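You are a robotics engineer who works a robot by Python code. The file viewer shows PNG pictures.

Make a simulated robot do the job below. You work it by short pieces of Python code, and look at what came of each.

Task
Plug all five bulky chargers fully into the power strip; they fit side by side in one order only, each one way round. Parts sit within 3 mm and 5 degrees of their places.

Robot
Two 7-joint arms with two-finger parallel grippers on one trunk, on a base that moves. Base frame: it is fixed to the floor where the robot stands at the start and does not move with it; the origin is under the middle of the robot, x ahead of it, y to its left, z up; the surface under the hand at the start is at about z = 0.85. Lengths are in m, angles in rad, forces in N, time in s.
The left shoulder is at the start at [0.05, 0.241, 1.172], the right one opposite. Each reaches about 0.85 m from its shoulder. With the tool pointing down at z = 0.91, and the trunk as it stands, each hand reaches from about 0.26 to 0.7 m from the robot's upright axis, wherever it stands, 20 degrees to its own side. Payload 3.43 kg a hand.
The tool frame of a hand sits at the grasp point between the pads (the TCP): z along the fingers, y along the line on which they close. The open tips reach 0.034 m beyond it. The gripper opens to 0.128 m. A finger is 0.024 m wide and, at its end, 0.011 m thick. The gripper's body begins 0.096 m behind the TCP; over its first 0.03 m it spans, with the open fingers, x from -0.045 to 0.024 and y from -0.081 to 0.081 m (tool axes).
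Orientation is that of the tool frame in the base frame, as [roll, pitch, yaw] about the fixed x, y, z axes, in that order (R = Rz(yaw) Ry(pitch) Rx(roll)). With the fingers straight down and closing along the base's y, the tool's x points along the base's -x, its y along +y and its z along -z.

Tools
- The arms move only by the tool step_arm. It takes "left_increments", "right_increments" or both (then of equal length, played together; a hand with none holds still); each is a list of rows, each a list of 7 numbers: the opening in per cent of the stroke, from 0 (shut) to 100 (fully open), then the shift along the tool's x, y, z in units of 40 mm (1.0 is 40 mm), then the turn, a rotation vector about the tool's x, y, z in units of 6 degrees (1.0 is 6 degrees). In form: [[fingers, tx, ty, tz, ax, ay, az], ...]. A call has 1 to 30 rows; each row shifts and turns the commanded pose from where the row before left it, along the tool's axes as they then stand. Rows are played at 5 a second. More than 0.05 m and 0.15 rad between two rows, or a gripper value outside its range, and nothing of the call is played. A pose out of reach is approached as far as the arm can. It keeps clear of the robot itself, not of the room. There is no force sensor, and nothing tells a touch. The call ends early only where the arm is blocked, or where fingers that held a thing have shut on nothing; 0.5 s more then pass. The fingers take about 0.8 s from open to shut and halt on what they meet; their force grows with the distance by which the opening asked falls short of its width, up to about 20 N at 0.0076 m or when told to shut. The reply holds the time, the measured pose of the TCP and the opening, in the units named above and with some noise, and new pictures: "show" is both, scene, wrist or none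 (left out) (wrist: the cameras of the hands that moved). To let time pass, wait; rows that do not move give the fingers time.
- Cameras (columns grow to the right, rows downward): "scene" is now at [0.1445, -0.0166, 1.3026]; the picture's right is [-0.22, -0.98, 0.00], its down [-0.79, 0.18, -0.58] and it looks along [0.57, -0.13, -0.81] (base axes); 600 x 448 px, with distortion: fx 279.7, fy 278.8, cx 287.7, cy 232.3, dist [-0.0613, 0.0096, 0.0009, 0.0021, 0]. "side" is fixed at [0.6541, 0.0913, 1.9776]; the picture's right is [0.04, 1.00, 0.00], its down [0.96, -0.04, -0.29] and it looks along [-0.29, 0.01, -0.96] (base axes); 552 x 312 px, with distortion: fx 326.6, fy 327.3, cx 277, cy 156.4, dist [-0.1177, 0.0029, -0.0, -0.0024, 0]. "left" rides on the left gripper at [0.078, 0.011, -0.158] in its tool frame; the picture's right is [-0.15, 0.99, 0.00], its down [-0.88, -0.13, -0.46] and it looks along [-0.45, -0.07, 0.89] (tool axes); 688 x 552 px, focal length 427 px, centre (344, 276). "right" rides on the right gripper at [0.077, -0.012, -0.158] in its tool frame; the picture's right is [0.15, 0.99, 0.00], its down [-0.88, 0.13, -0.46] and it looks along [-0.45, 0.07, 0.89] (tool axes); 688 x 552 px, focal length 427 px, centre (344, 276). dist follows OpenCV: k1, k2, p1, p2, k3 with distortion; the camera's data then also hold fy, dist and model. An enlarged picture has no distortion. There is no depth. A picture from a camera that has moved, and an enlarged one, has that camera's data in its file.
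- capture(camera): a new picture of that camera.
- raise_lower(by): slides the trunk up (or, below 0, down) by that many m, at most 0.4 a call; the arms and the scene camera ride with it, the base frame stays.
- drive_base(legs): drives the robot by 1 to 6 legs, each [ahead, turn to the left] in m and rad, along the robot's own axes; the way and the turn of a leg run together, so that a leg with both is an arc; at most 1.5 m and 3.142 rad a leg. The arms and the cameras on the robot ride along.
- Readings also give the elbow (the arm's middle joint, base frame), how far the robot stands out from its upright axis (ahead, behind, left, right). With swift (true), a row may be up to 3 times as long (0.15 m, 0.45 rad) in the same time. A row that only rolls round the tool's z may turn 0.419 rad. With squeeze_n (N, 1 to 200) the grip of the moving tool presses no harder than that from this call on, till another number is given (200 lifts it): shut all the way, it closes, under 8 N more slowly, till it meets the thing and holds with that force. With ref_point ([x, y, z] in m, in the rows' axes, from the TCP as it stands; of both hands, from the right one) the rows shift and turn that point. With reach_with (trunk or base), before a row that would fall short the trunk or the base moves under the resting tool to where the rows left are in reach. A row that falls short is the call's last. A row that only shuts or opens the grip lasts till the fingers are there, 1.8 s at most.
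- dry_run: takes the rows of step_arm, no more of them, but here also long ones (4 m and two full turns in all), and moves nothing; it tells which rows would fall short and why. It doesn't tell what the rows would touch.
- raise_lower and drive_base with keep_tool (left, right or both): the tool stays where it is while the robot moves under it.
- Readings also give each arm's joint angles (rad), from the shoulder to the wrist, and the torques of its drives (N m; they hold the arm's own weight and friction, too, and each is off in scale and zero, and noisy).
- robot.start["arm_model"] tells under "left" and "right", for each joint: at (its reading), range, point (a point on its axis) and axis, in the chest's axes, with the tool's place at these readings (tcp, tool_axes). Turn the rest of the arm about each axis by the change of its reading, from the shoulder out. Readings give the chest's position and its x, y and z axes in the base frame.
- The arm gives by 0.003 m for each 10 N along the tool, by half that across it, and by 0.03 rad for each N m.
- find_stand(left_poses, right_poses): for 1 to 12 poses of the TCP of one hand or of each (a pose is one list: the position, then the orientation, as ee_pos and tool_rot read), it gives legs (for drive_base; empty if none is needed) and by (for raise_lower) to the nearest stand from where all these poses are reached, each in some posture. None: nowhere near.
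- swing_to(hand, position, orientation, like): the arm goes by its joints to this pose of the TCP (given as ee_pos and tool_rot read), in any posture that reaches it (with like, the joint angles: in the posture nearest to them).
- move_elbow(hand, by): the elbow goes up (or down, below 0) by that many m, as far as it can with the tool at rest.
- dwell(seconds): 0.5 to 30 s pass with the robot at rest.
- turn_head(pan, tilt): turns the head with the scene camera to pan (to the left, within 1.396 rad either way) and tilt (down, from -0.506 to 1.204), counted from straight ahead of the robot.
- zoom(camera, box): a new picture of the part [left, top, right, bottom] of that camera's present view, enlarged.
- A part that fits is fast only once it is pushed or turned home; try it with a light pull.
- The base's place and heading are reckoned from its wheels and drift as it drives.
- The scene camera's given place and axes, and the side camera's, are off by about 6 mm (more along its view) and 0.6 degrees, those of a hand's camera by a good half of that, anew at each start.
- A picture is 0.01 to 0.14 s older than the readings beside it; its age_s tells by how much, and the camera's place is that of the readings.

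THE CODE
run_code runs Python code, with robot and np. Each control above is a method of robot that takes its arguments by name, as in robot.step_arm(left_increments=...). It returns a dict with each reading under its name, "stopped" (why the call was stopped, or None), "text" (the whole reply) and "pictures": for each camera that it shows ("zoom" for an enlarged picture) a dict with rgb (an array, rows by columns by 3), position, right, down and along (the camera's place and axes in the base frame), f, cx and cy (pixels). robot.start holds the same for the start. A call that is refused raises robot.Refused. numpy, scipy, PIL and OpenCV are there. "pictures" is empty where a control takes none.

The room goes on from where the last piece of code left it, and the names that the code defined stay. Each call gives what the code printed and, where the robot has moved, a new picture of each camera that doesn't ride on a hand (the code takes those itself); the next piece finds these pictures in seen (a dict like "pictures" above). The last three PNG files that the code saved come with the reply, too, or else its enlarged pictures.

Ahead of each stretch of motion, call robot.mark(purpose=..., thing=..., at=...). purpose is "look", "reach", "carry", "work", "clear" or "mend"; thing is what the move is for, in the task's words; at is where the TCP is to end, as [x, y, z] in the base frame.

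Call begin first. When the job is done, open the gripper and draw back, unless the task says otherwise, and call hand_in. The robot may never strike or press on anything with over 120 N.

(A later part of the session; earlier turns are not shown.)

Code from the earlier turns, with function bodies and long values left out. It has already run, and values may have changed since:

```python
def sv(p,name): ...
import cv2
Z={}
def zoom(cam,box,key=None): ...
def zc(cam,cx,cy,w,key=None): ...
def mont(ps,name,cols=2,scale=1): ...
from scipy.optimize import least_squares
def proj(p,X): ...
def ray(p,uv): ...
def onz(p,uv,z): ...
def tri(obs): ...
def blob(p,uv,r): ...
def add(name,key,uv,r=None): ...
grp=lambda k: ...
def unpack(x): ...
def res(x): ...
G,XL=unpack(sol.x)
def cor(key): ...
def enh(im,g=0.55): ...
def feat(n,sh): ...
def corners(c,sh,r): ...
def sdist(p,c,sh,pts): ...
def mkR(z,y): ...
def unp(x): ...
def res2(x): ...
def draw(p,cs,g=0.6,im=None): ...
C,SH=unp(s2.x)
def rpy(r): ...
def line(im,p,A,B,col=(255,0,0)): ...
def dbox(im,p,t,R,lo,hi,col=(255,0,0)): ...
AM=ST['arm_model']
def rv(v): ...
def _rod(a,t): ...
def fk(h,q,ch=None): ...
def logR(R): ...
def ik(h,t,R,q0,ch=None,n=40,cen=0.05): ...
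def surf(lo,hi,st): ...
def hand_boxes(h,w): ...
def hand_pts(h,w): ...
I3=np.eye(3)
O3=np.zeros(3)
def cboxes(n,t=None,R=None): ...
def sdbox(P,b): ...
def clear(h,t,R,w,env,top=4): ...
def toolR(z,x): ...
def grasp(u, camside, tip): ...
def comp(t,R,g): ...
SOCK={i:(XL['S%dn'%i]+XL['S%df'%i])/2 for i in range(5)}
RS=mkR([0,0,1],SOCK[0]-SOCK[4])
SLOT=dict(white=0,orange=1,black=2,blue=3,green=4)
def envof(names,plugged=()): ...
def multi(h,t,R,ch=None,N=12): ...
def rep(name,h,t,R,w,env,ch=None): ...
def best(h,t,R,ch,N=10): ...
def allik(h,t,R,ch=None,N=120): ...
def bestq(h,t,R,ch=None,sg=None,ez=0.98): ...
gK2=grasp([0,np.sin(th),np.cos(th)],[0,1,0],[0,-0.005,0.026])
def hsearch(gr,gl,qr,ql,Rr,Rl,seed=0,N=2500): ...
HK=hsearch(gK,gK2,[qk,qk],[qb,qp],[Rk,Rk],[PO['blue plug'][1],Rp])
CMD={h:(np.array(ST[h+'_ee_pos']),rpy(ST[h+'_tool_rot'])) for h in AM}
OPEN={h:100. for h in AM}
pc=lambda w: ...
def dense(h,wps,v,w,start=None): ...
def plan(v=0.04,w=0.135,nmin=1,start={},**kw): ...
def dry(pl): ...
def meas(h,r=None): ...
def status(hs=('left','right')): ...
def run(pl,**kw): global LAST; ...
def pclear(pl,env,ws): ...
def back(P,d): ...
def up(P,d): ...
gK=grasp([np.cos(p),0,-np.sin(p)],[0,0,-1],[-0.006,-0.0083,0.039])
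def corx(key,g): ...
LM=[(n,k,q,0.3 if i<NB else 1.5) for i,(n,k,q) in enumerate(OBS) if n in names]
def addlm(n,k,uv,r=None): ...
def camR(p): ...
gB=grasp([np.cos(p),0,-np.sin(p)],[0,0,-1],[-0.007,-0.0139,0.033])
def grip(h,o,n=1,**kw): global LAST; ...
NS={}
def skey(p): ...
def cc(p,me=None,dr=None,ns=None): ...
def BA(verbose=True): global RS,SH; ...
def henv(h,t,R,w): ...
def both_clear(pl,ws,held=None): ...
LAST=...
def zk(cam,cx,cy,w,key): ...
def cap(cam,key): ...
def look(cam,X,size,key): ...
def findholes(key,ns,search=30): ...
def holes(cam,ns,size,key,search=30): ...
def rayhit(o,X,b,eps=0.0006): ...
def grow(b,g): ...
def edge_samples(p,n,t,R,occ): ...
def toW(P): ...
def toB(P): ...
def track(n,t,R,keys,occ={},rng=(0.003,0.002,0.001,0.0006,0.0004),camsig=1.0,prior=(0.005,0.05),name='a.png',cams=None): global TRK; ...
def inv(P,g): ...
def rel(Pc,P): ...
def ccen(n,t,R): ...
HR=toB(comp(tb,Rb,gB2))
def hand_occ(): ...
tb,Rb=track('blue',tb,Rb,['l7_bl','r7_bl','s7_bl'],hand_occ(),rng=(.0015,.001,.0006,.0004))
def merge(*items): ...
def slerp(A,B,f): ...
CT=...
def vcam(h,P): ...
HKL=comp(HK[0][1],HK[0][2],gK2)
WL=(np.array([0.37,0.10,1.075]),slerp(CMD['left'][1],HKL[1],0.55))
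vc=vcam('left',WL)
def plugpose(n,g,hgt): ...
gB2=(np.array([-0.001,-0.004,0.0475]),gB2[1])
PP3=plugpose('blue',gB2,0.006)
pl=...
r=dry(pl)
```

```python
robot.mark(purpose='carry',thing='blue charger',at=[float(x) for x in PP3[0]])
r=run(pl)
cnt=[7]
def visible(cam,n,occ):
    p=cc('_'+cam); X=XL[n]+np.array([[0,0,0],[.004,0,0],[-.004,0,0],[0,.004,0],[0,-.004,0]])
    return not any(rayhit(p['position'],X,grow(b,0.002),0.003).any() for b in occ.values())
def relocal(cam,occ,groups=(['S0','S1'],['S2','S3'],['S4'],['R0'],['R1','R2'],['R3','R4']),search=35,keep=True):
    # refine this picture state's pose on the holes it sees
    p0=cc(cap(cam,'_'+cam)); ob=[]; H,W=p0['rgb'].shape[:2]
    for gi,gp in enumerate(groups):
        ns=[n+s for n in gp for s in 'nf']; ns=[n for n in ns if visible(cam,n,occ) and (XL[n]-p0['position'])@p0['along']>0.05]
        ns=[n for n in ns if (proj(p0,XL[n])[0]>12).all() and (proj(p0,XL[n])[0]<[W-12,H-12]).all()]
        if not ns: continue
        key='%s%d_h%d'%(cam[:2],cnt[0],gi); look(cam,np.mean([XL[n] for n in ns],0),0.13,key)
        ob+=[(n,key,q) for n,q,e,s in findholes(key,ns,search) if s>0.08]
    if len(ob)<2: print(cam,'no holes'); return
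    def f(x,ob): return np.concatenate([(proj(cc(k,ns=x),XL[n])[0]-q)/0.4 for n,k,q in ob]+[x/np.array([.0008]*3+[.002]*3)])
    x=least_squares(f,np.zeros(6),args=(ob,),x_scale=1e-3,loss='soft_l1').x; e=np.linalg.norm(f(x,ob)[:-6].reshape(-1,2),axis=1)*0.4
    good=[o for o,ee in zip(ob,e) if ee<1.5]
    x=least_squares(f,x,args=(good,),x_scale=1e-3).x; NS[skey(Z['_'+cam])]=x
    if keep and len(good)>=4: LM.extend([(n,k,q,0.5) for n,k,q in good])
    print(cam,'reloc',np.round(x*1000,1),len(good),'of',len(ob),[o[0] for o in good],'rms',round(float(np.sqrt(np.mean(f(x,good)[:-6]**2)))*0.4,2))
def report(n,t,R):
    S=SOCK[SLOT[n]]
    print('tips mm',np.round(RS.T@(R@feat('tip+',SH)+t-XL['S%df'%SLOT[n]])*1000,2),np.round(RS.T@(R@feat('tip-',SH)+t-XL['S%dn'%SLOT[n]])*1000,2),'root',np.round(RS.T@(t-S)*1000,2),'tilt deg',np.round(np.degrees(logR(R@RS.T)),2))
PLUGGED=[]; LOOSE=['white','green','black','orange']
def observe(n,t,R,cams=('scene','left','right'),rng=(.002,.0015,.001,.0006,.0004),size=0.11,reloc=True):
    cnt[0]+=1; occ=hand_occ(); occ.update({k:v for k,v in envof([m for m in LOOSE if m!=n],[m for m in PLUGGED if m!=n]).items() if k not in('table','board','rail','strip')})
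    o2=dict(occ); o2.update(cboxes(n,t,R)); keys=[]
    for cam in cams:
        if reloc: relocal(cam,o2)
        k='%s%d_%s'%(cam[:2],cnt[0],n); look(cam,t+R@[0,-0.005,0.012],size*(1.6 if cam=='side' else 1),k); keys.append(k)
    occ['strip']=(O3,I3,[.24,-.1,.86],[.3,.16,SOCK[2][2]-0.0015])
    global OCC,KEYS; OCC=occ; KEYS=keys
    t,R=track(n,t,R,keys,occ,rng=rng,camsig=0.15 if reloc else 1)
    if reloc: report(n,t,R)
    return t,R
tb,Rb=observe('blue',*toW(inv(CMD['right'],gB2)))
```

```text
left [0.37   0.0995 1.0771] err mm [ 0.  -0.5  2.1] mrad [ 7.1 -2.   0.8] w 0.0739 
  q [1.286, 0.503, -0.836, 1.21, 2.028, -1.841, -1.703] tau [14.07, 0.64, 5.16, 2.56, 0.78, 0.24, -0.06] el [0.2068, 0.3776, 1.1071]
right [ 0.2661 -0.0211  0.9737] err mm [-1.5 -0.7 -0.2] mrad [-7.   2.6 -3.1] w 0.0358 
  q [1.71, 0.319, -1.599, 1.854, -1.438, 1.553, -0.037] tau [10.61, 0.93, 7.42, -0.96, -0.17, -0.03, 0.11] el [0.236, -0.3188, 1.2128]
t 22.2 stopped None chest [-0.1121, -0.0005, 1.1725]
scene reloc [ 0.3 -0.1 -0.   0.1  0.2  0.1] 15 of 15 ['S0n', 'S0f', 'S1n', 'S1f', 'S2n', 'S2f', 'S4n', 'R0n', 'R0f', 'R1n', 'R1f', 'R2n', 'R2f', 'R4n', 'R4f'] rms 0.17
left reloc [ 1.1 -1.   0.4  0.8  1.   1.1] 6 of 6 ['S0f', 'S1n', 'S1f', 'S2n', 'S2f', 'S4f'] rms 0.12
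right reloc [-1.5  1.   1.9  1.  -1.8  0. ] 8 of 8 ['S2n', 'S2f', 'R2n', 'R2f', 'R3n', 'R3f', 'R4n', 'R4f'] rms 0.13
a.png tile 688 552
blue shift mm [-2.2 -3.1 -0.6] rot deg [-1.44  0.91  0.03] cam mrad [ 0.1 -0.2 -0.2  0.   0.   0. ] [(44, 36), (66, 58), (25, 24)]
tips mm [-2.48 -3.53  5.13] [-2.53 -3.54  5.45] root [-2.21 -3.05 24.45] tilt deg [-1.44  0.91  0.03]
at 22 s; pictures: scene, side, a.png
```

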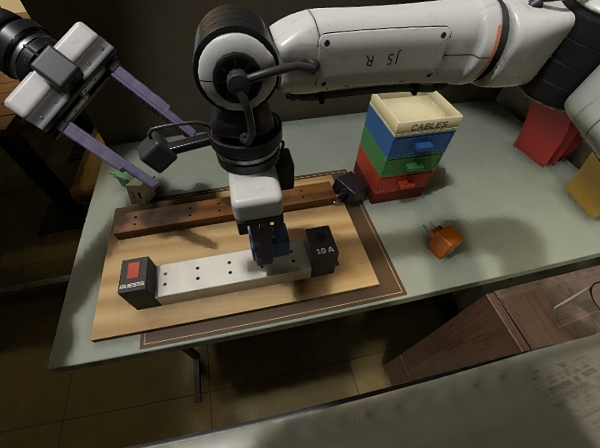

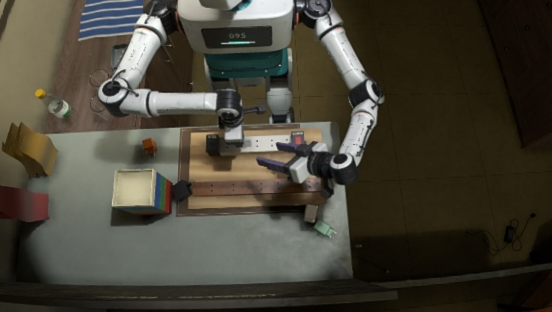

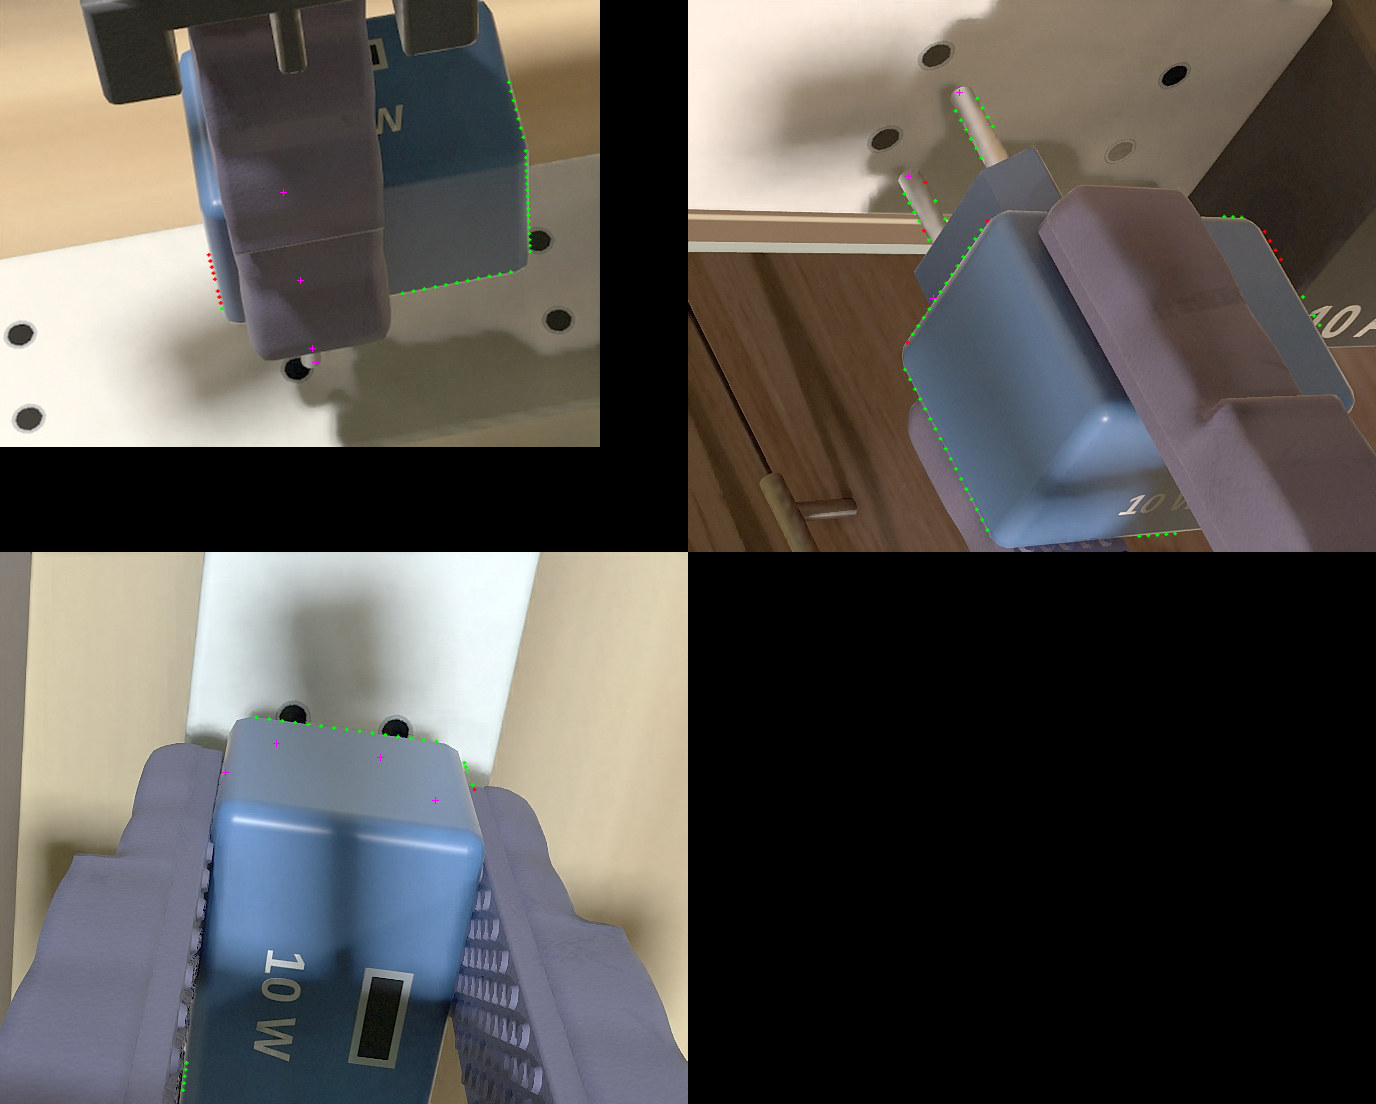

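```python
def multitrack(n,t,R,keys,occ,N=8,sp=0.0012,sr=0.008,camsig=0.15,prior=(0.005,0.03)):
    import io,contextlib,ast
    rng=np.random.default_rng(1); out=[]
    for i in range(N):
        t1=t+(rng.normal(0,sp,3) if i else 0); R1=rv(rng.normal(0,sr,3)*(i>0))@R; b=io.StringIO()
        with contextlib.redirect_stdout(b): t2,R2=track(n,t1,R1,keys,occ,rng=(.0015,.001,.0006,.0004),camsig=camsig,prior=prior,name=None)
        s=b.getvalue(); info=ast.literal_eval(s[s.rindex('[('):]); out.append((sum(a[1] for a in info)/sum(a[0] for a in info)+0.002*sum(a[1] for a in info),t2,R2))
    out.sort(key=lambda o:-o[0]); print([round(o[0],2) for o in out])
    return track(n,out[0][1],out[0][2],keys,occ,rng=(.0006,.0004),camsig=camsig,prior=prior)
tb,Rb=multitrack('blue',tb+[0,0.0005,0],rv([-.007,.003,-.003])@RS,KEYS,OCC); report('blue',tb,Rb)
def tipview(n,t,R,cams,name='b.png',size=0.05):
    ims=[]
    for cam in cams:
        k='%s%d_tip'%(cam[:2],cnt[0]); look(cam,SOCK[SLOT[n]]+[0,0,0.006],size,k); p=cc(k); im=enh(p['rgb'],.8).copy()
        for f,hn in(('tip+','f'),('tip-','n')):
            q=proj(p,R@feat(f,SH)+t)[0]; cv2.drawMarker(im,(int(q[0]),int(q[1])),(255,0,255),cv2.MARKER_CROSS,7)
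            X=XL['S%d%s'%(SLOT[n],hn)]; line(im,p,X,X+[0,0,0.025],(0,200,0))
        ims.append(im)
    mont(ims,name)
tipview('blue',tb,Rb,['scene','left'])
```

```text
[1.22, 1.22, 1.21, 1.18, 1.16, 1.14, 1.08, 1.03]
a.png tile 688 552
blue shift mm [0. 0. 0.] rot deg [ 0.04 -0.07  0.02] cam mrad [-0.2 -0.3  0.  -0.1 -0.2 -0. ] [(59, 58), (64, 58), (35, 31)]
tips mm [-1.87 -2.69  5.61] [-1.92 -3.    5.48] root [-2.05 -2.7  24.71] tilt deg [-0.43 -0.47  0.93]
b.png tile 688 552
at 22 s; pictures: a.png, b.png
```

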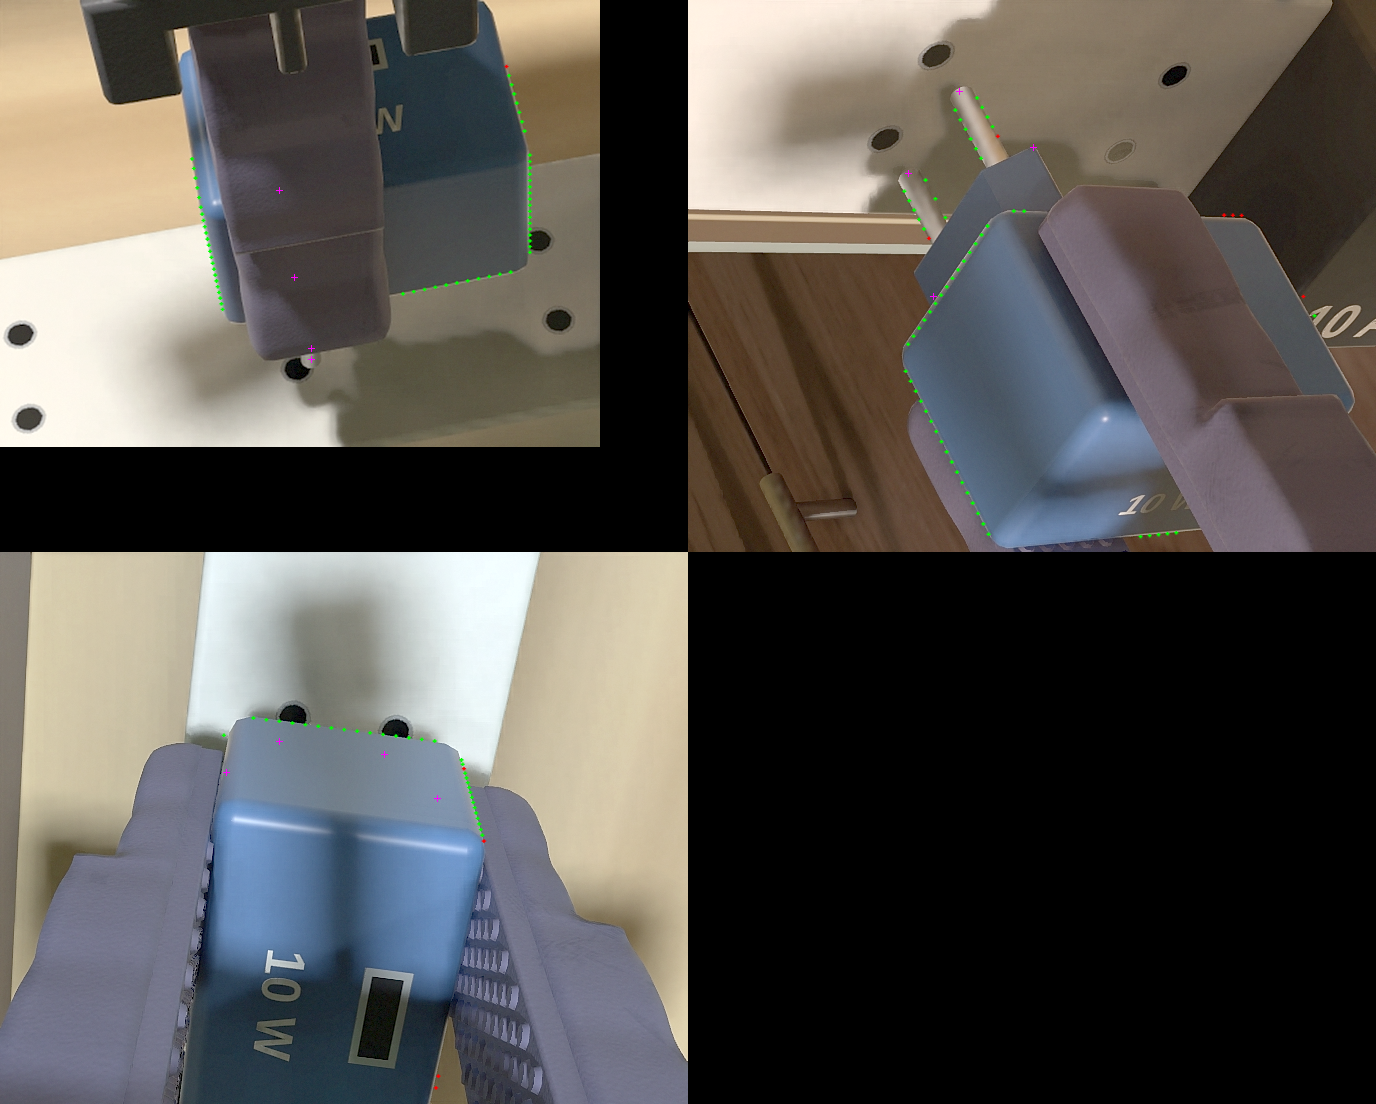

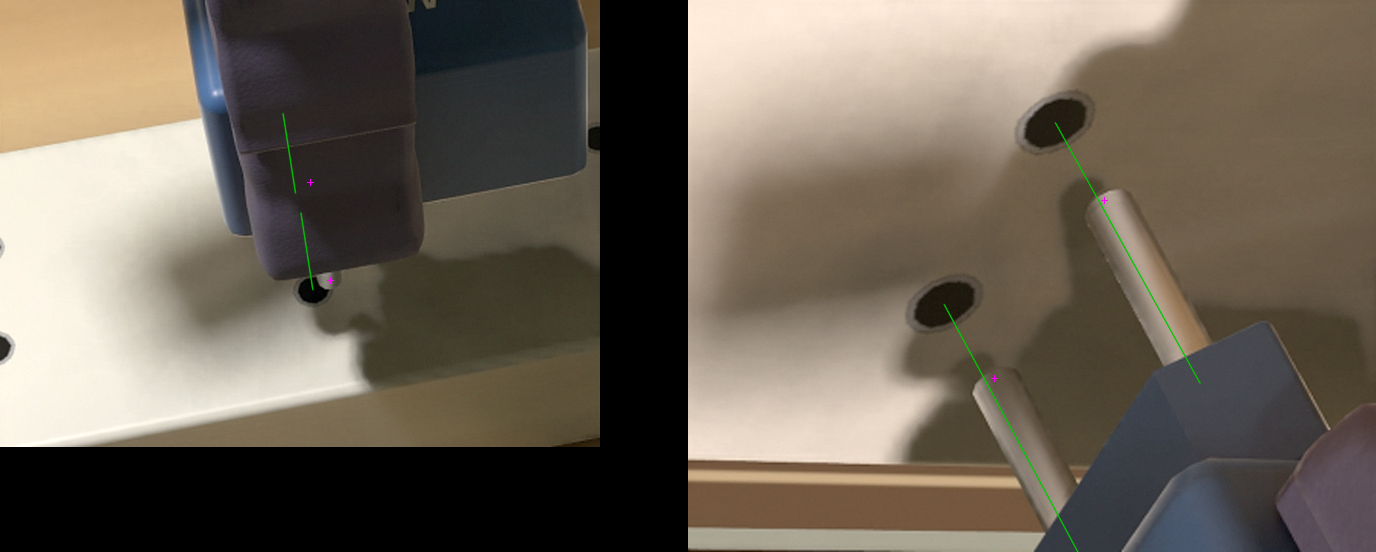

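```python
def nudge(h,piv,dmm,ddeg=(0,0,0),P=None):
    P=P or CMD[h]; Q=rv(np.radians(ddeg)); piv=toB((piv,I3))[0]
    return piv+Q@(P[0]-piv)+np.array(dmm)/1000,Q@P[1]
def moved(t,R,A,B):
    A=toW(A);B=toW(B); Q=B[1]@A[1].T; return B[0]+Q@(t-A[0]),Q@R
A=CMD['right']; T=nudge('right',tb+Rb@[0,0,-.019],[1.9,2.75,-4.0],[0.43,0.1,-0.25])
r=run(plan(right=[T],nmin=2))
tb,Rb=observe('blue',*moved(tb,Rb,A,T),rng=(.001,.0006,.0004)); tb,Rb=multitrack('blue',tb,Rb,KEYS,OCC,sp=0.0006); report('blue',tb,Rb); tipview('blue',tb,Rb,['scene','left'])
```

```text
right [ 0.2684 -0.0182  0.9697] err mm [-1.2 -0.1 -0.2] mrad [-1.5 -3.4  3.2] w 0.0358 
  q [1.702, 0.318, -1.602, 1.848, -1.45, 1.541, -0.04] tau [10.69, 0.79, 7.28, -0.73, -0.09, -0.04, 0.11] el [0.2341, -0.3182, 1.2105]
t 22.8 stopped None chest [-0.1122, -0.0006, 1.1725]
scene reloc [ 0.   0.3 -0.2  0.6  0.6  0.2] 14 of 15 ['S0n', 'S0f', 'S1n', 'S1f', 'S2n', 'S2f', 'R0n', 'R0f', 'R1n', 'R1f', 'R2n', 'R2f', 'R4n', 'R4f'] rms 0.13
left reloc [ 1.  -0.9  0.5  0.6  0.9  1.1] 6 of 6 ['S0f', 'S1n', 'S1f', 'S2n', 'S2f', 'S4f'] rms 0.12
right reloc [-1.4  0.8  0.3  0.2 -1.   0.2] 8 of 8 ['S2n', 'S2f', 'R2n', 'R2f', 'R3n', 'R3f', 'R4n', 'R4f'] rms 0.09
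a.png tile 688 552
blue shift mm [-0.3  0.1 -0.3] rot deg [ 0.11 -0.24 -0.35] cam mrad [-0.1 -0.2  0.1 -0.1 -0.1 -0.1] [(53, 49), (71, 57), (37, 36)]
tips mm [-0.2   0.12  1.32] [-0.25  0.01  1.14] root [-0.43  0.03 20.4 ] tilt deg [ 0.12 -0.61  0.33]
[1.22, 1.17, 1.17, 1.17, 1.17, 1.17, 1.16, 1.15]
a.png tile 688 552
blue shift mm [-0. -0. -0.] rot deg [0.   0.02 0.  ] cam mrad [ 0.  -0.3 -0.1 -0.  -0.1 -0. ] [(52, 52), (72, 54), (37, 36)]
tips mm [-0.37 -0.22  0.92] [-0.42 -0.34  0.79] root [-0.54 -0.19 20.02] tilt deg [-0.26 -0.44  0.35]
b.png tile 688 552
at 23 s; pictures: scene, side, a.png, b.png
```

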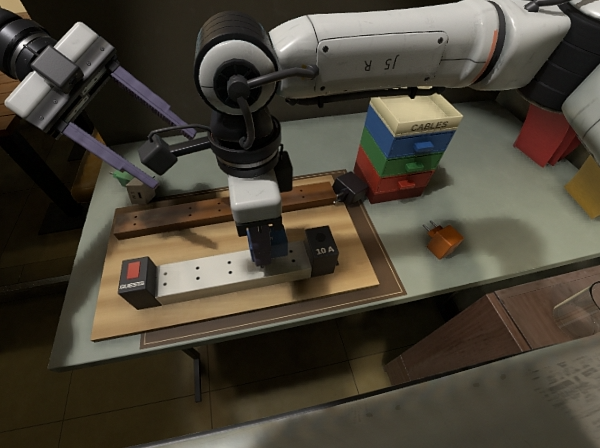

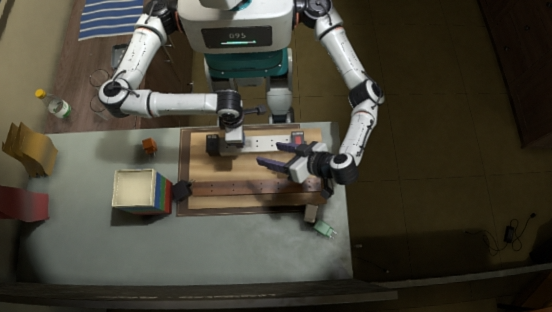

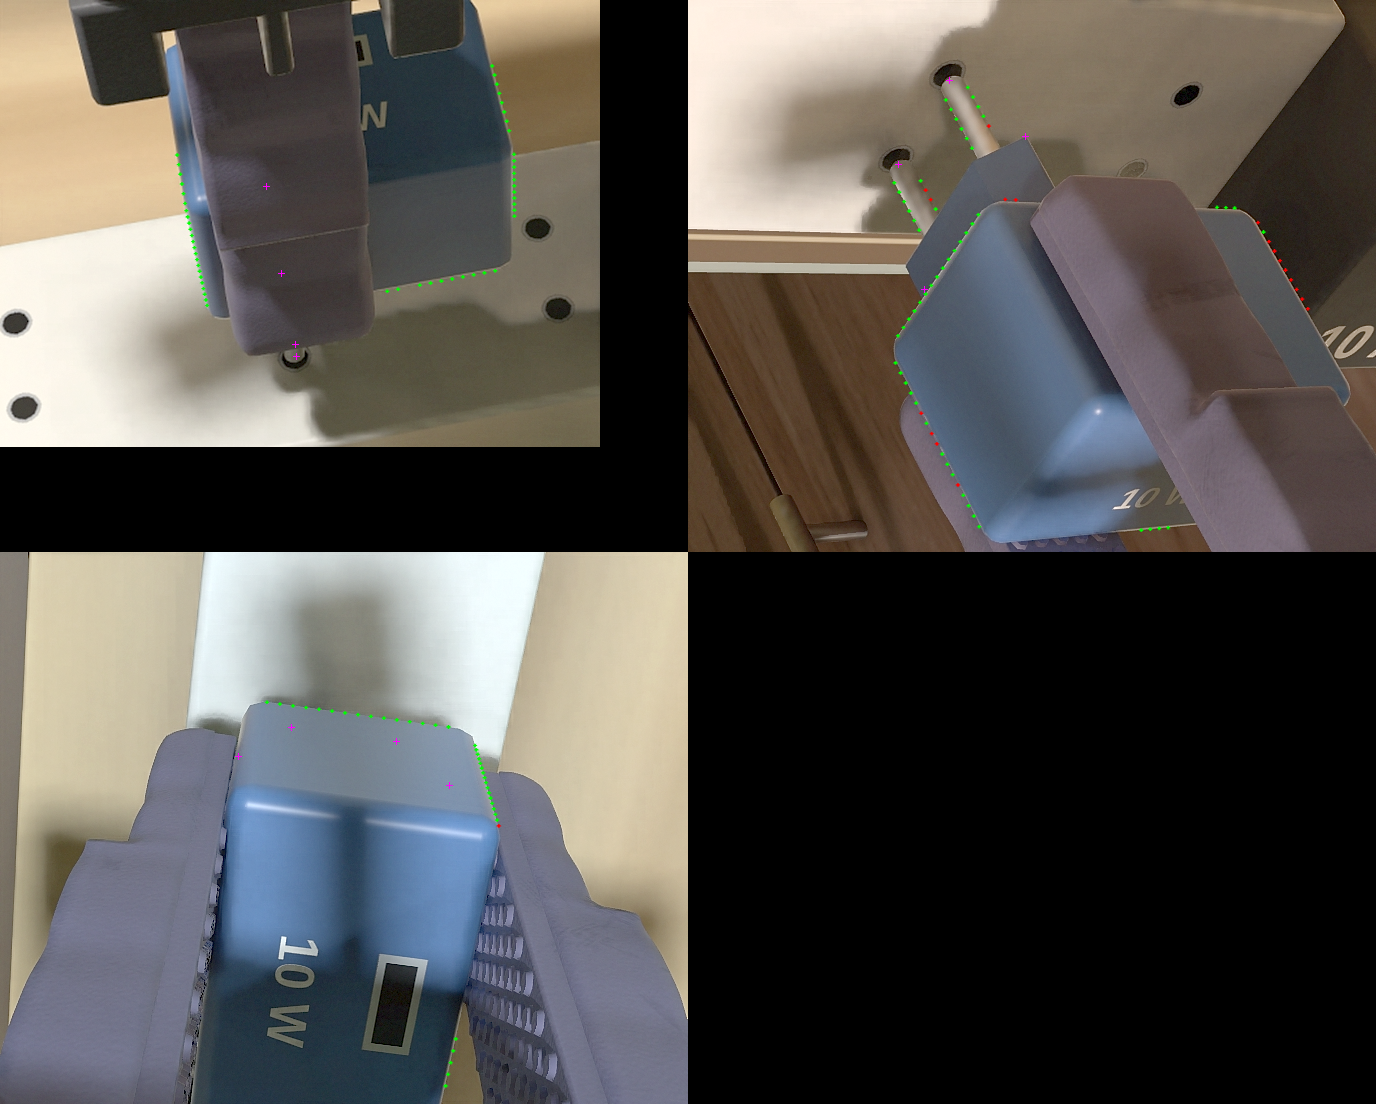

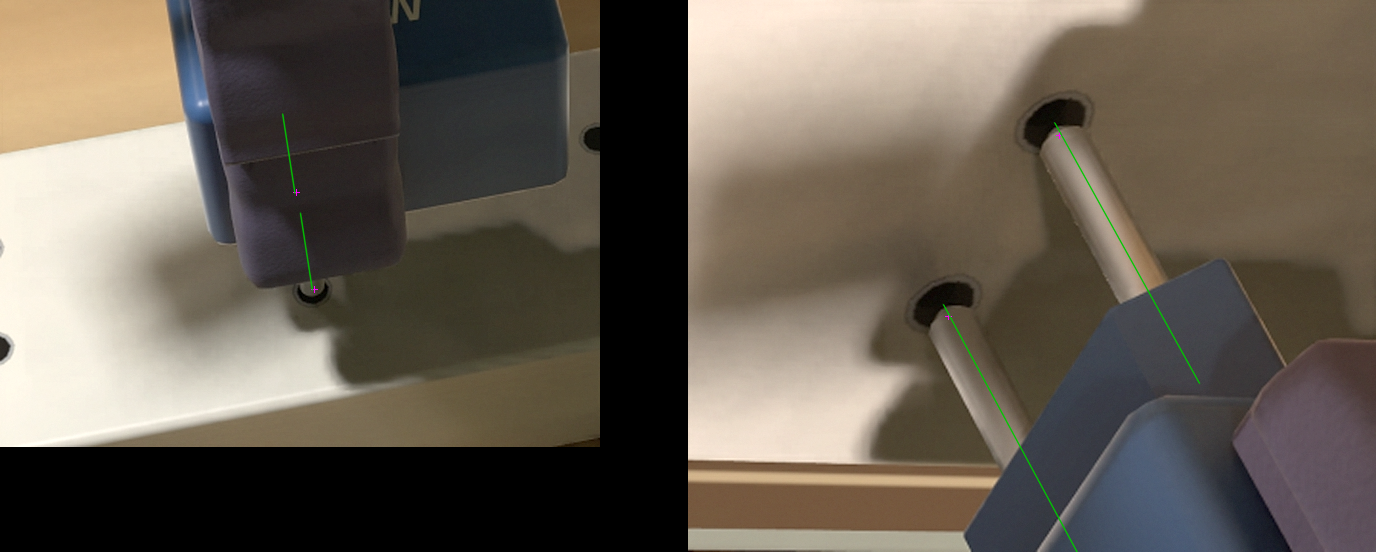

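```python
def force(h,r0,r=None):
    r=r or LAST; p,R,P,A=fk(h,r[h+'_joint angles'],r['chest position']); J=np.cross(A,p+0.03*R[:,2]-P)
    F=np.linalg.lstsq(J,np.array(r[h+'_joint torques'])-np.array(r0[h+'_joint torques']),rcond=None)[0]
    print('force on world',np.round(F,1),'fk move mm',np.round((p-fk(h,r0[h+'_joint angles'],r0['chest position'])[0])*1000,1))
RF=LAST; A0=CMD['right']; tb0,Rb0=tb,Rb
T=nudge('right',tb,[0.15,0,-11])
robot.mark(purpose='work',thing='blue charger into the power strip',at=[float(x) for x in T[0]-[0,0,.01]])
r=run(plan(v=0.004,right=[T])); force('right',RF)
tb,Rb=observe('blue',*moved(tb,Rb,meas('right',RF),meas('right')),rng=(.002,.001,.0006,.0004)); tb,Rb=multitrack('blue',tb,Rb,KEYS,OCC,sp=0.001); report('blue',tb,Rb)
```

```text
right [ 0.2691 -0.0191  0.9603] err mm [-0.7 -1.   1.4] mrad [-0.5 -2.4  5.2] w 0.0358 
  q [1.684, 0.321, -1.614, 1.855, -1.471, 1.525, -0.038] tau [9.5, 1.31, 6.0, -0.92, -0.16, 0.22, 0.1] el [0.2355, -0.3216, 1.2087]
t 24.2 stopped None chest [-0.1124, -0.0005, 1.1725]
force on world [ 0.7 -1.1 -3.7] fk move mm [-0.8 -0.  -9.9]
scene reloc [ 0.2  0.1 -0.1  0.2  0.5  0.1] 14 of 14 ['S0n', 'S0f', 'S1n', 'S1f', 'S2n', 'S2f', 'S4n', 'R0n', 'R0f', 'R1n', 'R1f', 'R2n', 'R4n', 'R4f'] rms 0.18
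left reloc [ 1.  -0.8  0.4  0.5  1.1  1.3] 5 of 5 ['S0f', 'S1n', 'S1f', 'S2n', 'S2f'] rms 0.13
right reloc [-1.8  0.4 -0.   2.1 -1.1  0.8] 8 of 8 ['S2n', 'S2f', 'R2n', 'R2f', 'R3n', 'R3f', 'R4n', 'R4f'] rms 0.11
a.png tile 688 552
blue shift mm [-0.1  0.9  0.8] rot deg [ 0.58 -0.39 -0.17] cam mrad [-0.2 -0.2  0.1 -0.1 -0.1 -0. ] [(51, 46), (55, 42), (38, 37)]
tips mm [ 0.29  0.08 -7.66] [ 0.24 -0.03 -7.89] root [ 0.01 -0.1  11.4 ] tilt deg [ 0.38 -0.77  0.3 ]
[1.15, 1.15, 1.15, 1.13, 1.13, 1.13, 1.13, 1.1]
a.png tile 688 552
blue shift mm [-0.  -0.1 -0.1] rot deg [-0.2   0.    0.09] cam mrad [-0.  -0.3 -0.1 -0.  -0.1 -0. ] [(51, 51), (53, 44), (38, 37)]
tips mm [ 0.08 -0.35 -8.1 ] [ 0.03 -0.51 -8.27] root [-0.14 -0.39 10.98] tilt deg [-0.12 -0.59  0.49]
at 24 s; pictures: scene, side, a.png
```

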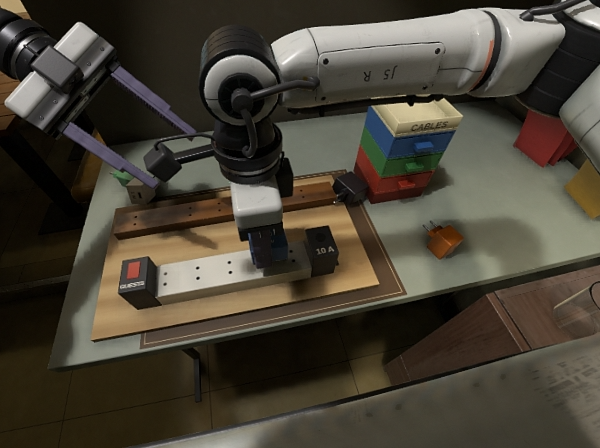

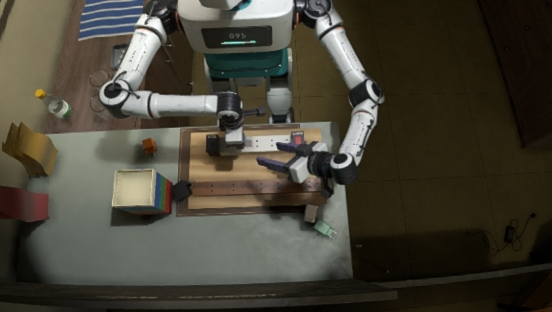

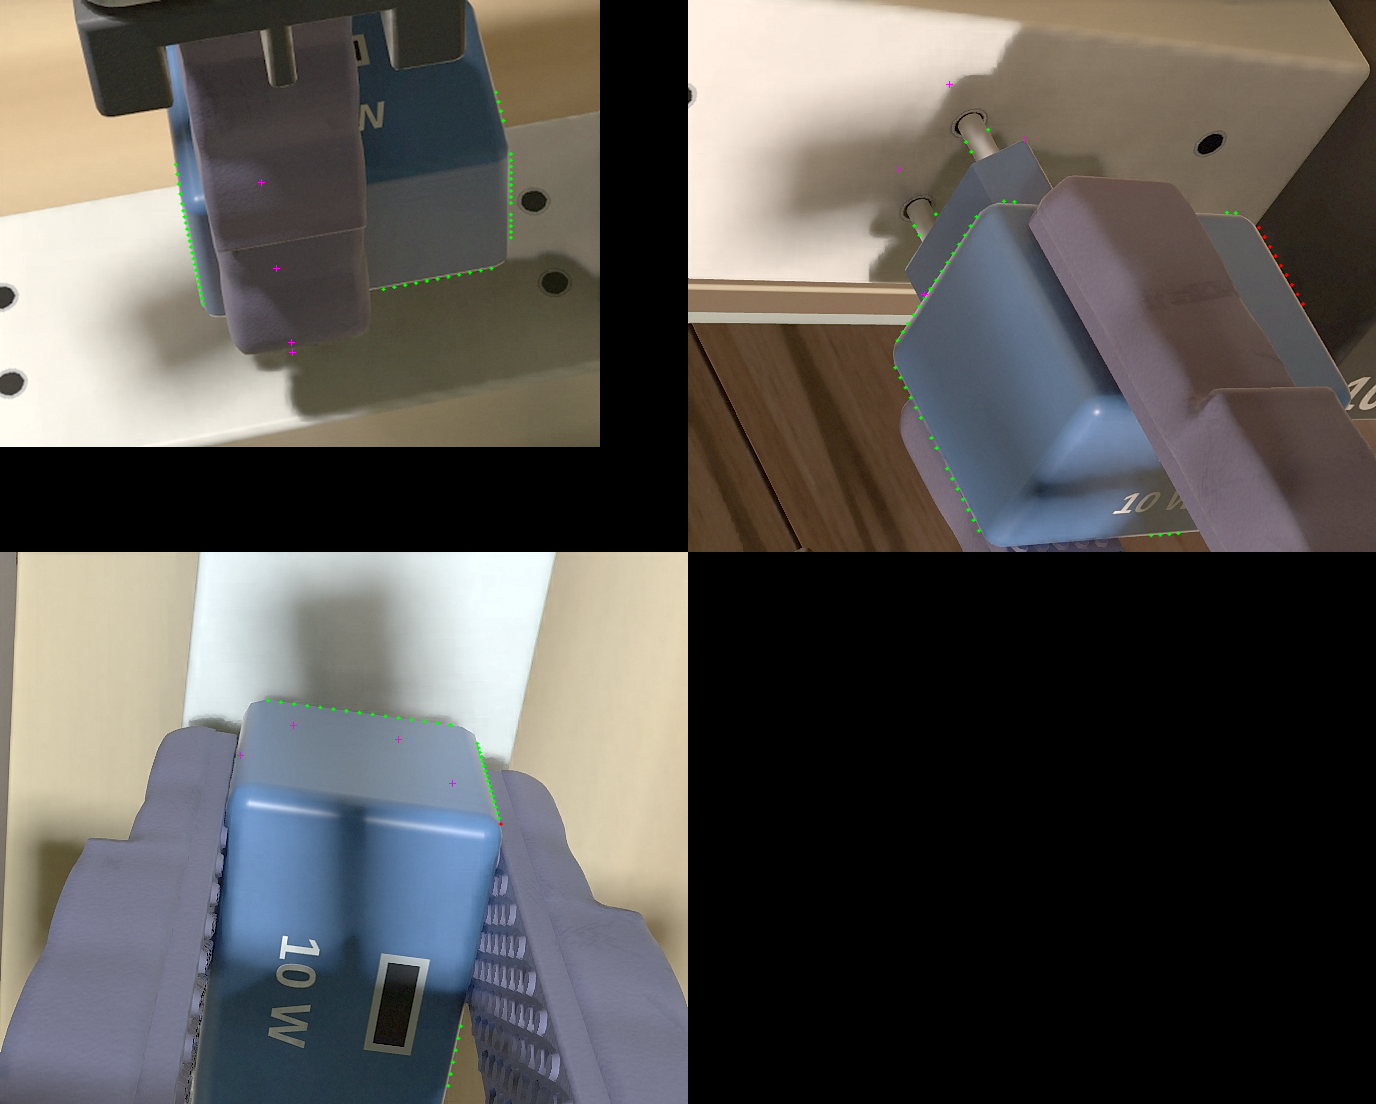

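```python
T=nudge('right',tb,[0,0,-16])
r=run(plan(v=0.004,right=[T])); force('right',RF)
tb,Rb=observe('blue',SOCK[3]+[0,0,0.0005],Rb,rng=(.002,.001,.0006,.0004)); tb,Rb=multitrack('blue',tb,Rb,KEYS,OCC,sp=0.001); report('blue',tb,Rb)
```

```text
right [ 0.2683 -0.0196  0.9494] err mm [-1.5 -1.5  6.5] mrad [-1.5 -7.4  2.2] w 0.0355 
  q [1.667, 0.318, -1.632, 1.854, -1.496, 1.511, -0.033] tau [7.61, -1.31, 4.35, -0.53, 0.11, -0.31, 0.14] el [0.2347, -0.3173, 1.1976]
t 25.5 stopped None chest [-0.1128, 0.0011, 1.1735]
force on world [ -0.7   2.9 -10.2] fk move mm [ -0.    1.3 -20.1]
scene reloc [0.  0.3 0.  0.5 0.6 0.3] 11 of 11 ['S0n', 'S0f', 'S1n', 'S1f', 'S2n', 'S2f', 'S4n', 'R0n', 'R1n', 'R4n', 'R4f'] rms 0.14
left reloc [ 0.6 -1.4 -0.1  0.7 -0.2  2.3] 5 of 5 ['S0f', 'S1n', 'S1f', 'S2n', 'S2f'] rms 0.16
right reloc [-2.1  1.4  0.6  1.1 -2.2 -0.4] 5 of 5 ['S2n', 'S2f', 'R2n', 'R3n', 'R3f'] rms 0.16
a.png tile 688 552
blue shift mm [-0.1 -0.1 -0.1] rot deg [ 0.06  0.61 -0.66] cam mrad [-0.2 -0.2 -0.2 -0.1 -0.1  0.1] [(46, 43), (44, 42), (48, 32)]
tips mm [ -0.09  -0.11 -18.82] [ -0.14  -0.06 -18.79] root [-0.1  -0.07  0.36] tilt deg [-0.05  0.03 -0.17]
[1.18, 1.18, 1.17, 1.16, 1.15, 1.05, 1.04, 1.02]
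a.png tile 688 552
blue shift mm [-0.  0.  0.] rot deg [0.05 0.07 0.01] cam mrad [-0.4 -0.2  0.1 -0.1 -0.2  0.1] [(48, 45), (47, 44), (34, 31)]
tips mm [ -0.53   0.2  -18.62] [ -0.58   0.13 -18.51] root [-0.46  0.08  0.61] tilt deg [0.23 0.28 0.2 ]
at 25 s; pictures: scene, side, a.png
```

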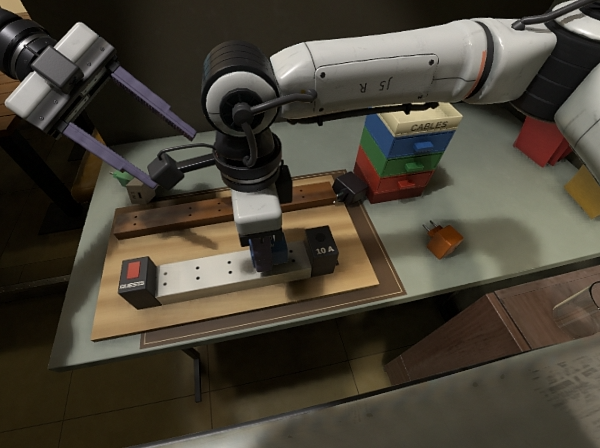

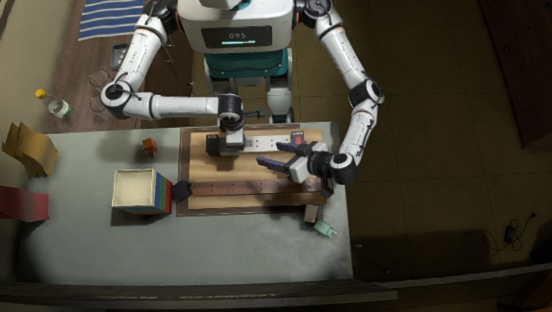

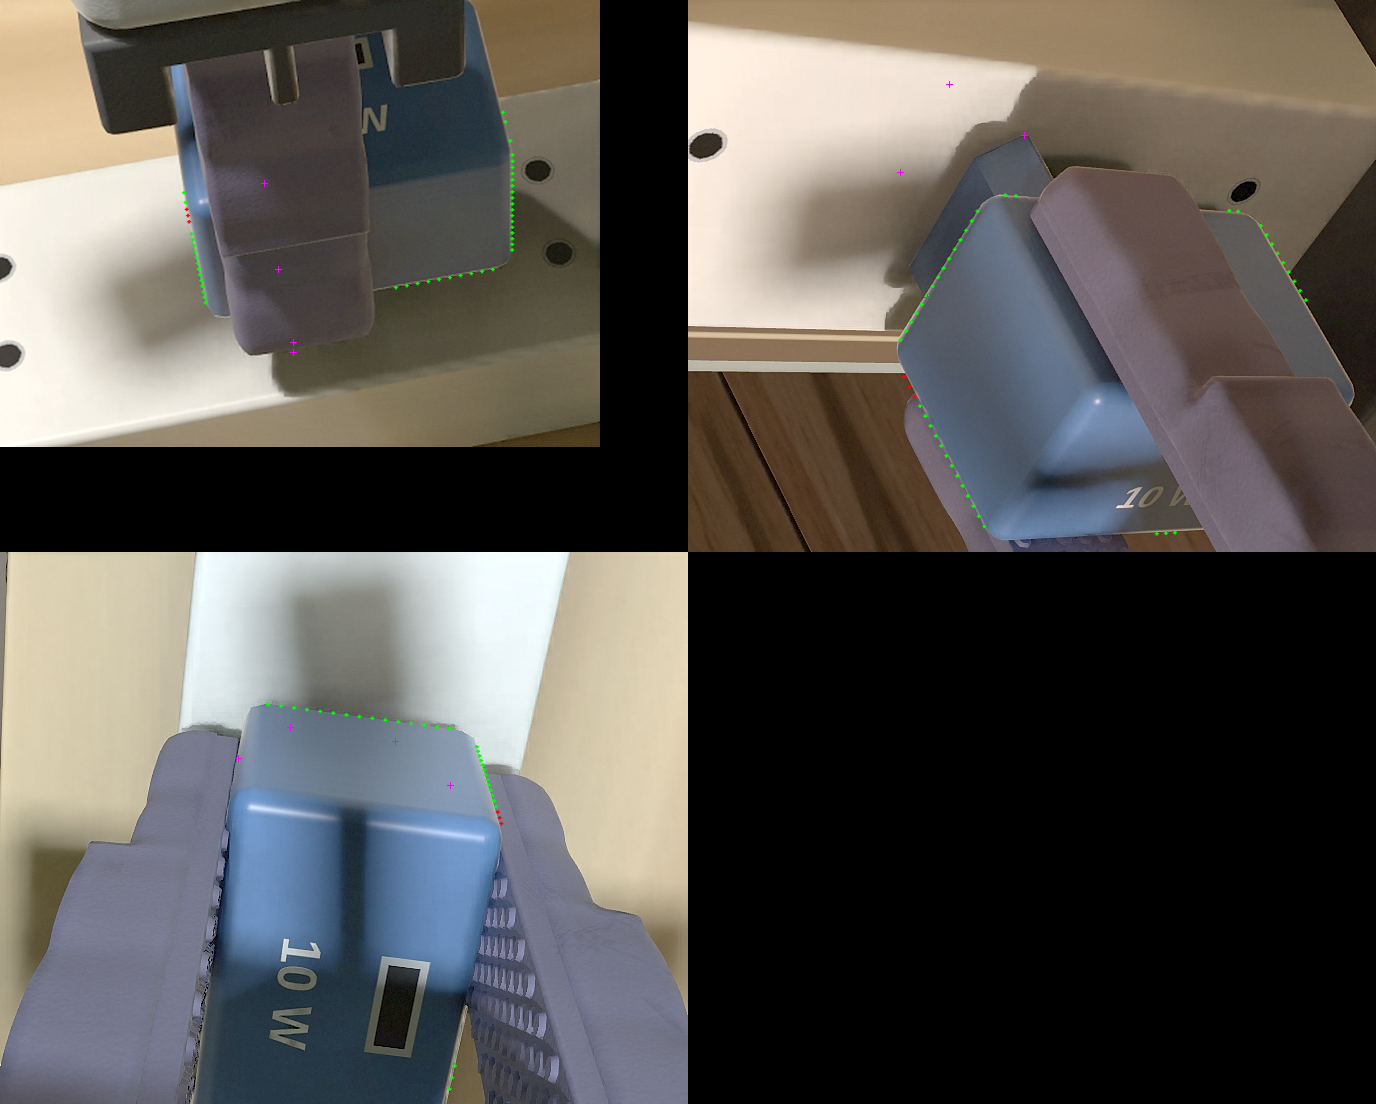

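```python
a=look('left',SOCK[3]+[0,0,0.004],0.05,'_a')
T=nudge('right',tb,[0,0,7.9])
r=run(plan(v=0.006,right=[T])); force('right',RF)
b=look('left',SOCK[3]+[0,0,0.004],0.05,'_b')
tb,Rb=observe('blue',tb,Rb,rng=(.001,.0006,.0004))
mont([enh(a['rgb']),enh(b['rgb'])],'a.png')
```

```text
right [ 0.2685 -0.0197  0.9494] err mm [-1.3 -1.6 -1.4] mrad [-1.5 -5.4  2.2] w 0.0355 
  q [1.667, 0.318, -1.63, 1.855, -1.492, 1.511, -0.035] tau [13.12, 0.3, 8.88, -1.0, 0.07, 0.33, 0.14] el [0.2347, -0.3173, 1.1976]
t 26.5 stopped None chest [-0.1128, -0.0006, 1.1723]
force on world [-0.4 -0.2  6.6] fk move mm [ -1.2   0.1 -20.7]
scene reloc [ 0.1  0.1 -0.3  0.2  0.5 -0.1] 11 of 11 ['S0n', 'S0f', 'S1n', 'S1f', 'S2n', 'S2f', 'S4n', 'R0n', 'R1n', 'R4n', 'R4f'] rms 0.17
left reloc [ 1.3 -0.2 -0.1 -0.6  1.8  1.3] 5 of 5 ['S0f', 'S1n', 'S1f', 'S2n', 'S2f'] rms 0.15
right reloc [-2.2  1.3  0.7  0.8 -2.3 -0.4] 5 of 5 ['S2n', 'S2f', 'R2n', 'R3n', 'R3f'] rms 0.16
a.png tile 688 552
blue shift mm [ 0.3 -0.1 -0.3] rot deg [-0.03 -0.12 -0.22] cam mrad [-0.2 -0.2 -0.1 -0.1 -0.1  0.1] [(44, 44), (49, 43), (30, 19)]
tips mm [ -0.15   0.08 -18.9 ] [ -0.2    0.08 -18.83] root [-0.12  0.01  0.3 ] tilt deg [ 0.2   0.16 -0.02]
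a.png tile 688 552
at 27 s; pictures: scene, side, a.png
```

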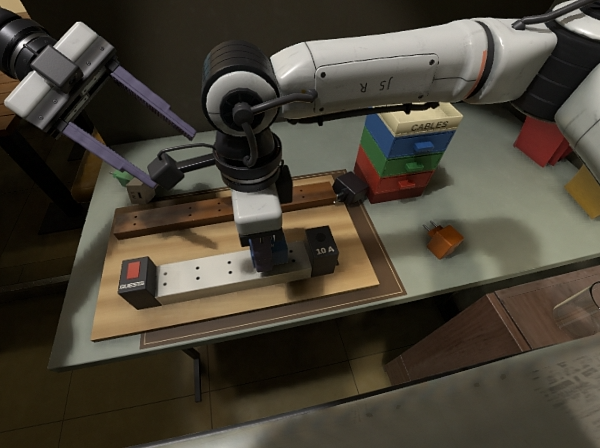

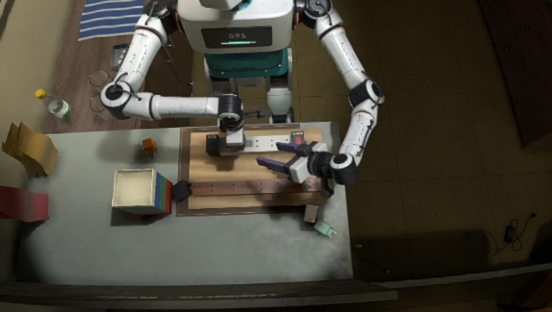

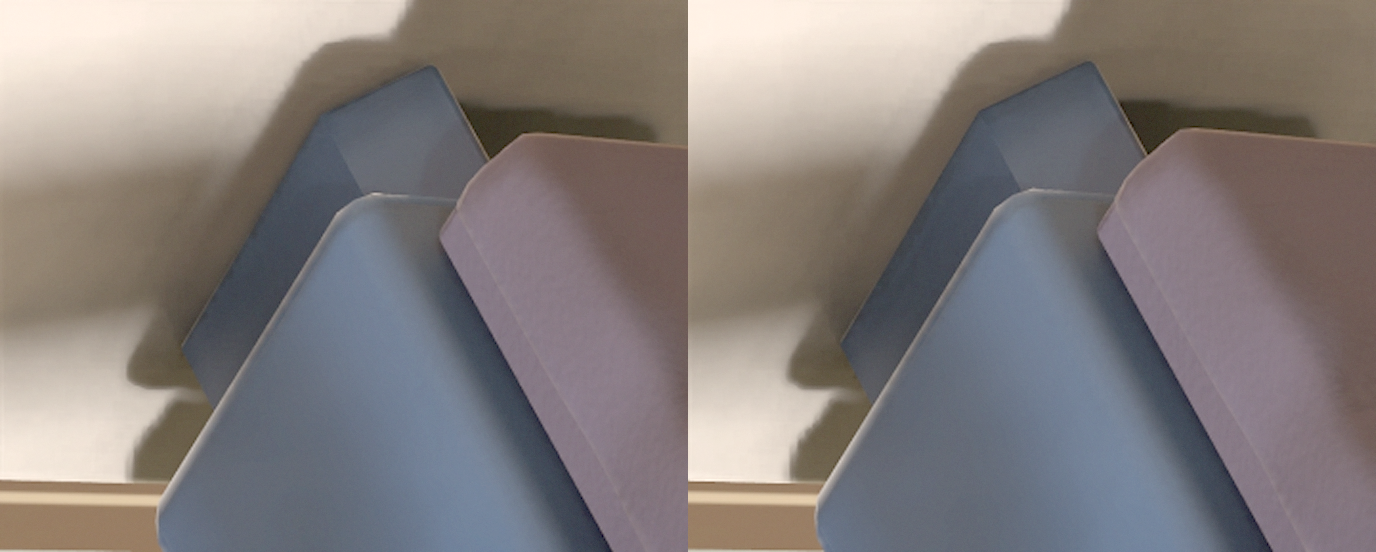

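```python
PLUGGED=['blue']
robot.mark(purpose='clear',thing='blue charger',at=[float(x) for x in up(CMD['right'],0.06)[0]])
r=grip('right',pc(0.072))
BA()
PK=toB(comp(C['black']['t'],C['black']['R'],gK))
def pclear(pl,env,ws):
    for h,p in pl.items():
        o=sorted((clear(h,*toW((t,R)),ws[h],env,1)[0]+(i,)) for i,(t,R) in enumerate(zip(p['T'],p['R']))); print(h,o[:4])
pl=plan(v=0.03,right=[up(CMD['right'],0.035),up(CMD['right'],[0.01,-0.015,0.06]),back(PK,0.075),back(PK,0.05)])
pclear(pl,envof(LOOSE,PLUGGED),dict(right=.072)); both_clear(pl,dict(left=.074,right=.072)); r=dry(pl)
print(clear('right',*toW(PK),.072,envof(LOOSE,PLUGGED),8))
```

```text
right [ 0.2694 -0.0179  0.9504] err mm [-0.4  0.2 -0.4] mrad [-1.5 -5.4  2.2] w 0.0723 
  q [1.669, 0.318, -1.628, 1.852, -1.491, 1.515, -0.037] tau [10.63, 0.06, 7.03, -0.27, -0.11, -0.08, 0.15] el [0.2374, -0.3209, 1.2011]
t 28.1 stopped None chest [-0.113, -0.0007, 1.1724]
scene [-4.9 -0.2 -0.6  2.9 -8.  -7.7] +- [0.5 0.6 0.7 0.9 0.9 1. ]
side [ 1.7  0.4 -1.3  5.8 -2.8 -2.1] +- [1.7 2.2 1.2 1.9 1.4 1.1]
left [-1.  -2.3  3.2  3.6  0.3 -3.9] +- [0.5 0.6 0.5 1.2 1.3 1.3]
right [-3.4 -2.3 -0.7 -0.9 -7.2 -2.4] +- [0.4 0.5 0.6 0.8 1.1 1.1]
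drift 1 [ 1.029   0.2938 -1.1857]
orange [35.4 31.2 20.2 35.9] [ 0.2811 -0.3465  0.8826] zmin 0.8513
white [36.4 31.5 14.5 45.3] [0.5438 0.2029 0.8775] zmin 0.8522
green [35.3 25.9 10.4 47.8] [0.5868 0.2733 0.8774] zmin 0.8501
blue [36.7 41.9 14.5 39.8] [0.639  0.2702 0.8696] zmin 0.8512
black [36.9 36.  20.4 51.7] [ 0.3989 -0.2008  0.8839] zmin 0.8516
[11.7  3.2 19.2 17.8 12.1  6.9] worst [(2.0, 'blue:s1_bl'), (1.8, 'blue:d_bl1'), (1.7, 'blueH:r5_bl'), (1.6, 'white:d_wg'), (1.6, 'black:r1_bk'), (1.4, 'pnr5_a')]
S0 [0.27   0.1411 0.9006] S4 [ 0.2701 -0.0686  0.9006]
right [(16.9, 'tip-', 'blue', 0), (16.9, 'tip-', 'blue', 1), (17.0, 'tip-', 'black', 11), (22.9, 'tip-', 'blue', 3)]
hands [(55.1, 'tip+', 'r_body', 0), (55.1, 'tip+', 'r_body', 1), (64.8, 'tip+', 'r_body', 2), (76.1, 'tip+', 'r_body', 3)]
12 rows: every row is in reach
[(6.3, 'tip+', 'rail'), (6.4, 'tip+', 'board'), (7.0, 'tip-', 'box'), (7.3, 'tip-', 'black'), (8.3, 'tip+', 'black'), (8.8, 'fin-', 'black'), (9.0, 'tip-', 'table'), (9.6, 'fin+', 'black')]
at 28 s; pictures: scene, side
```

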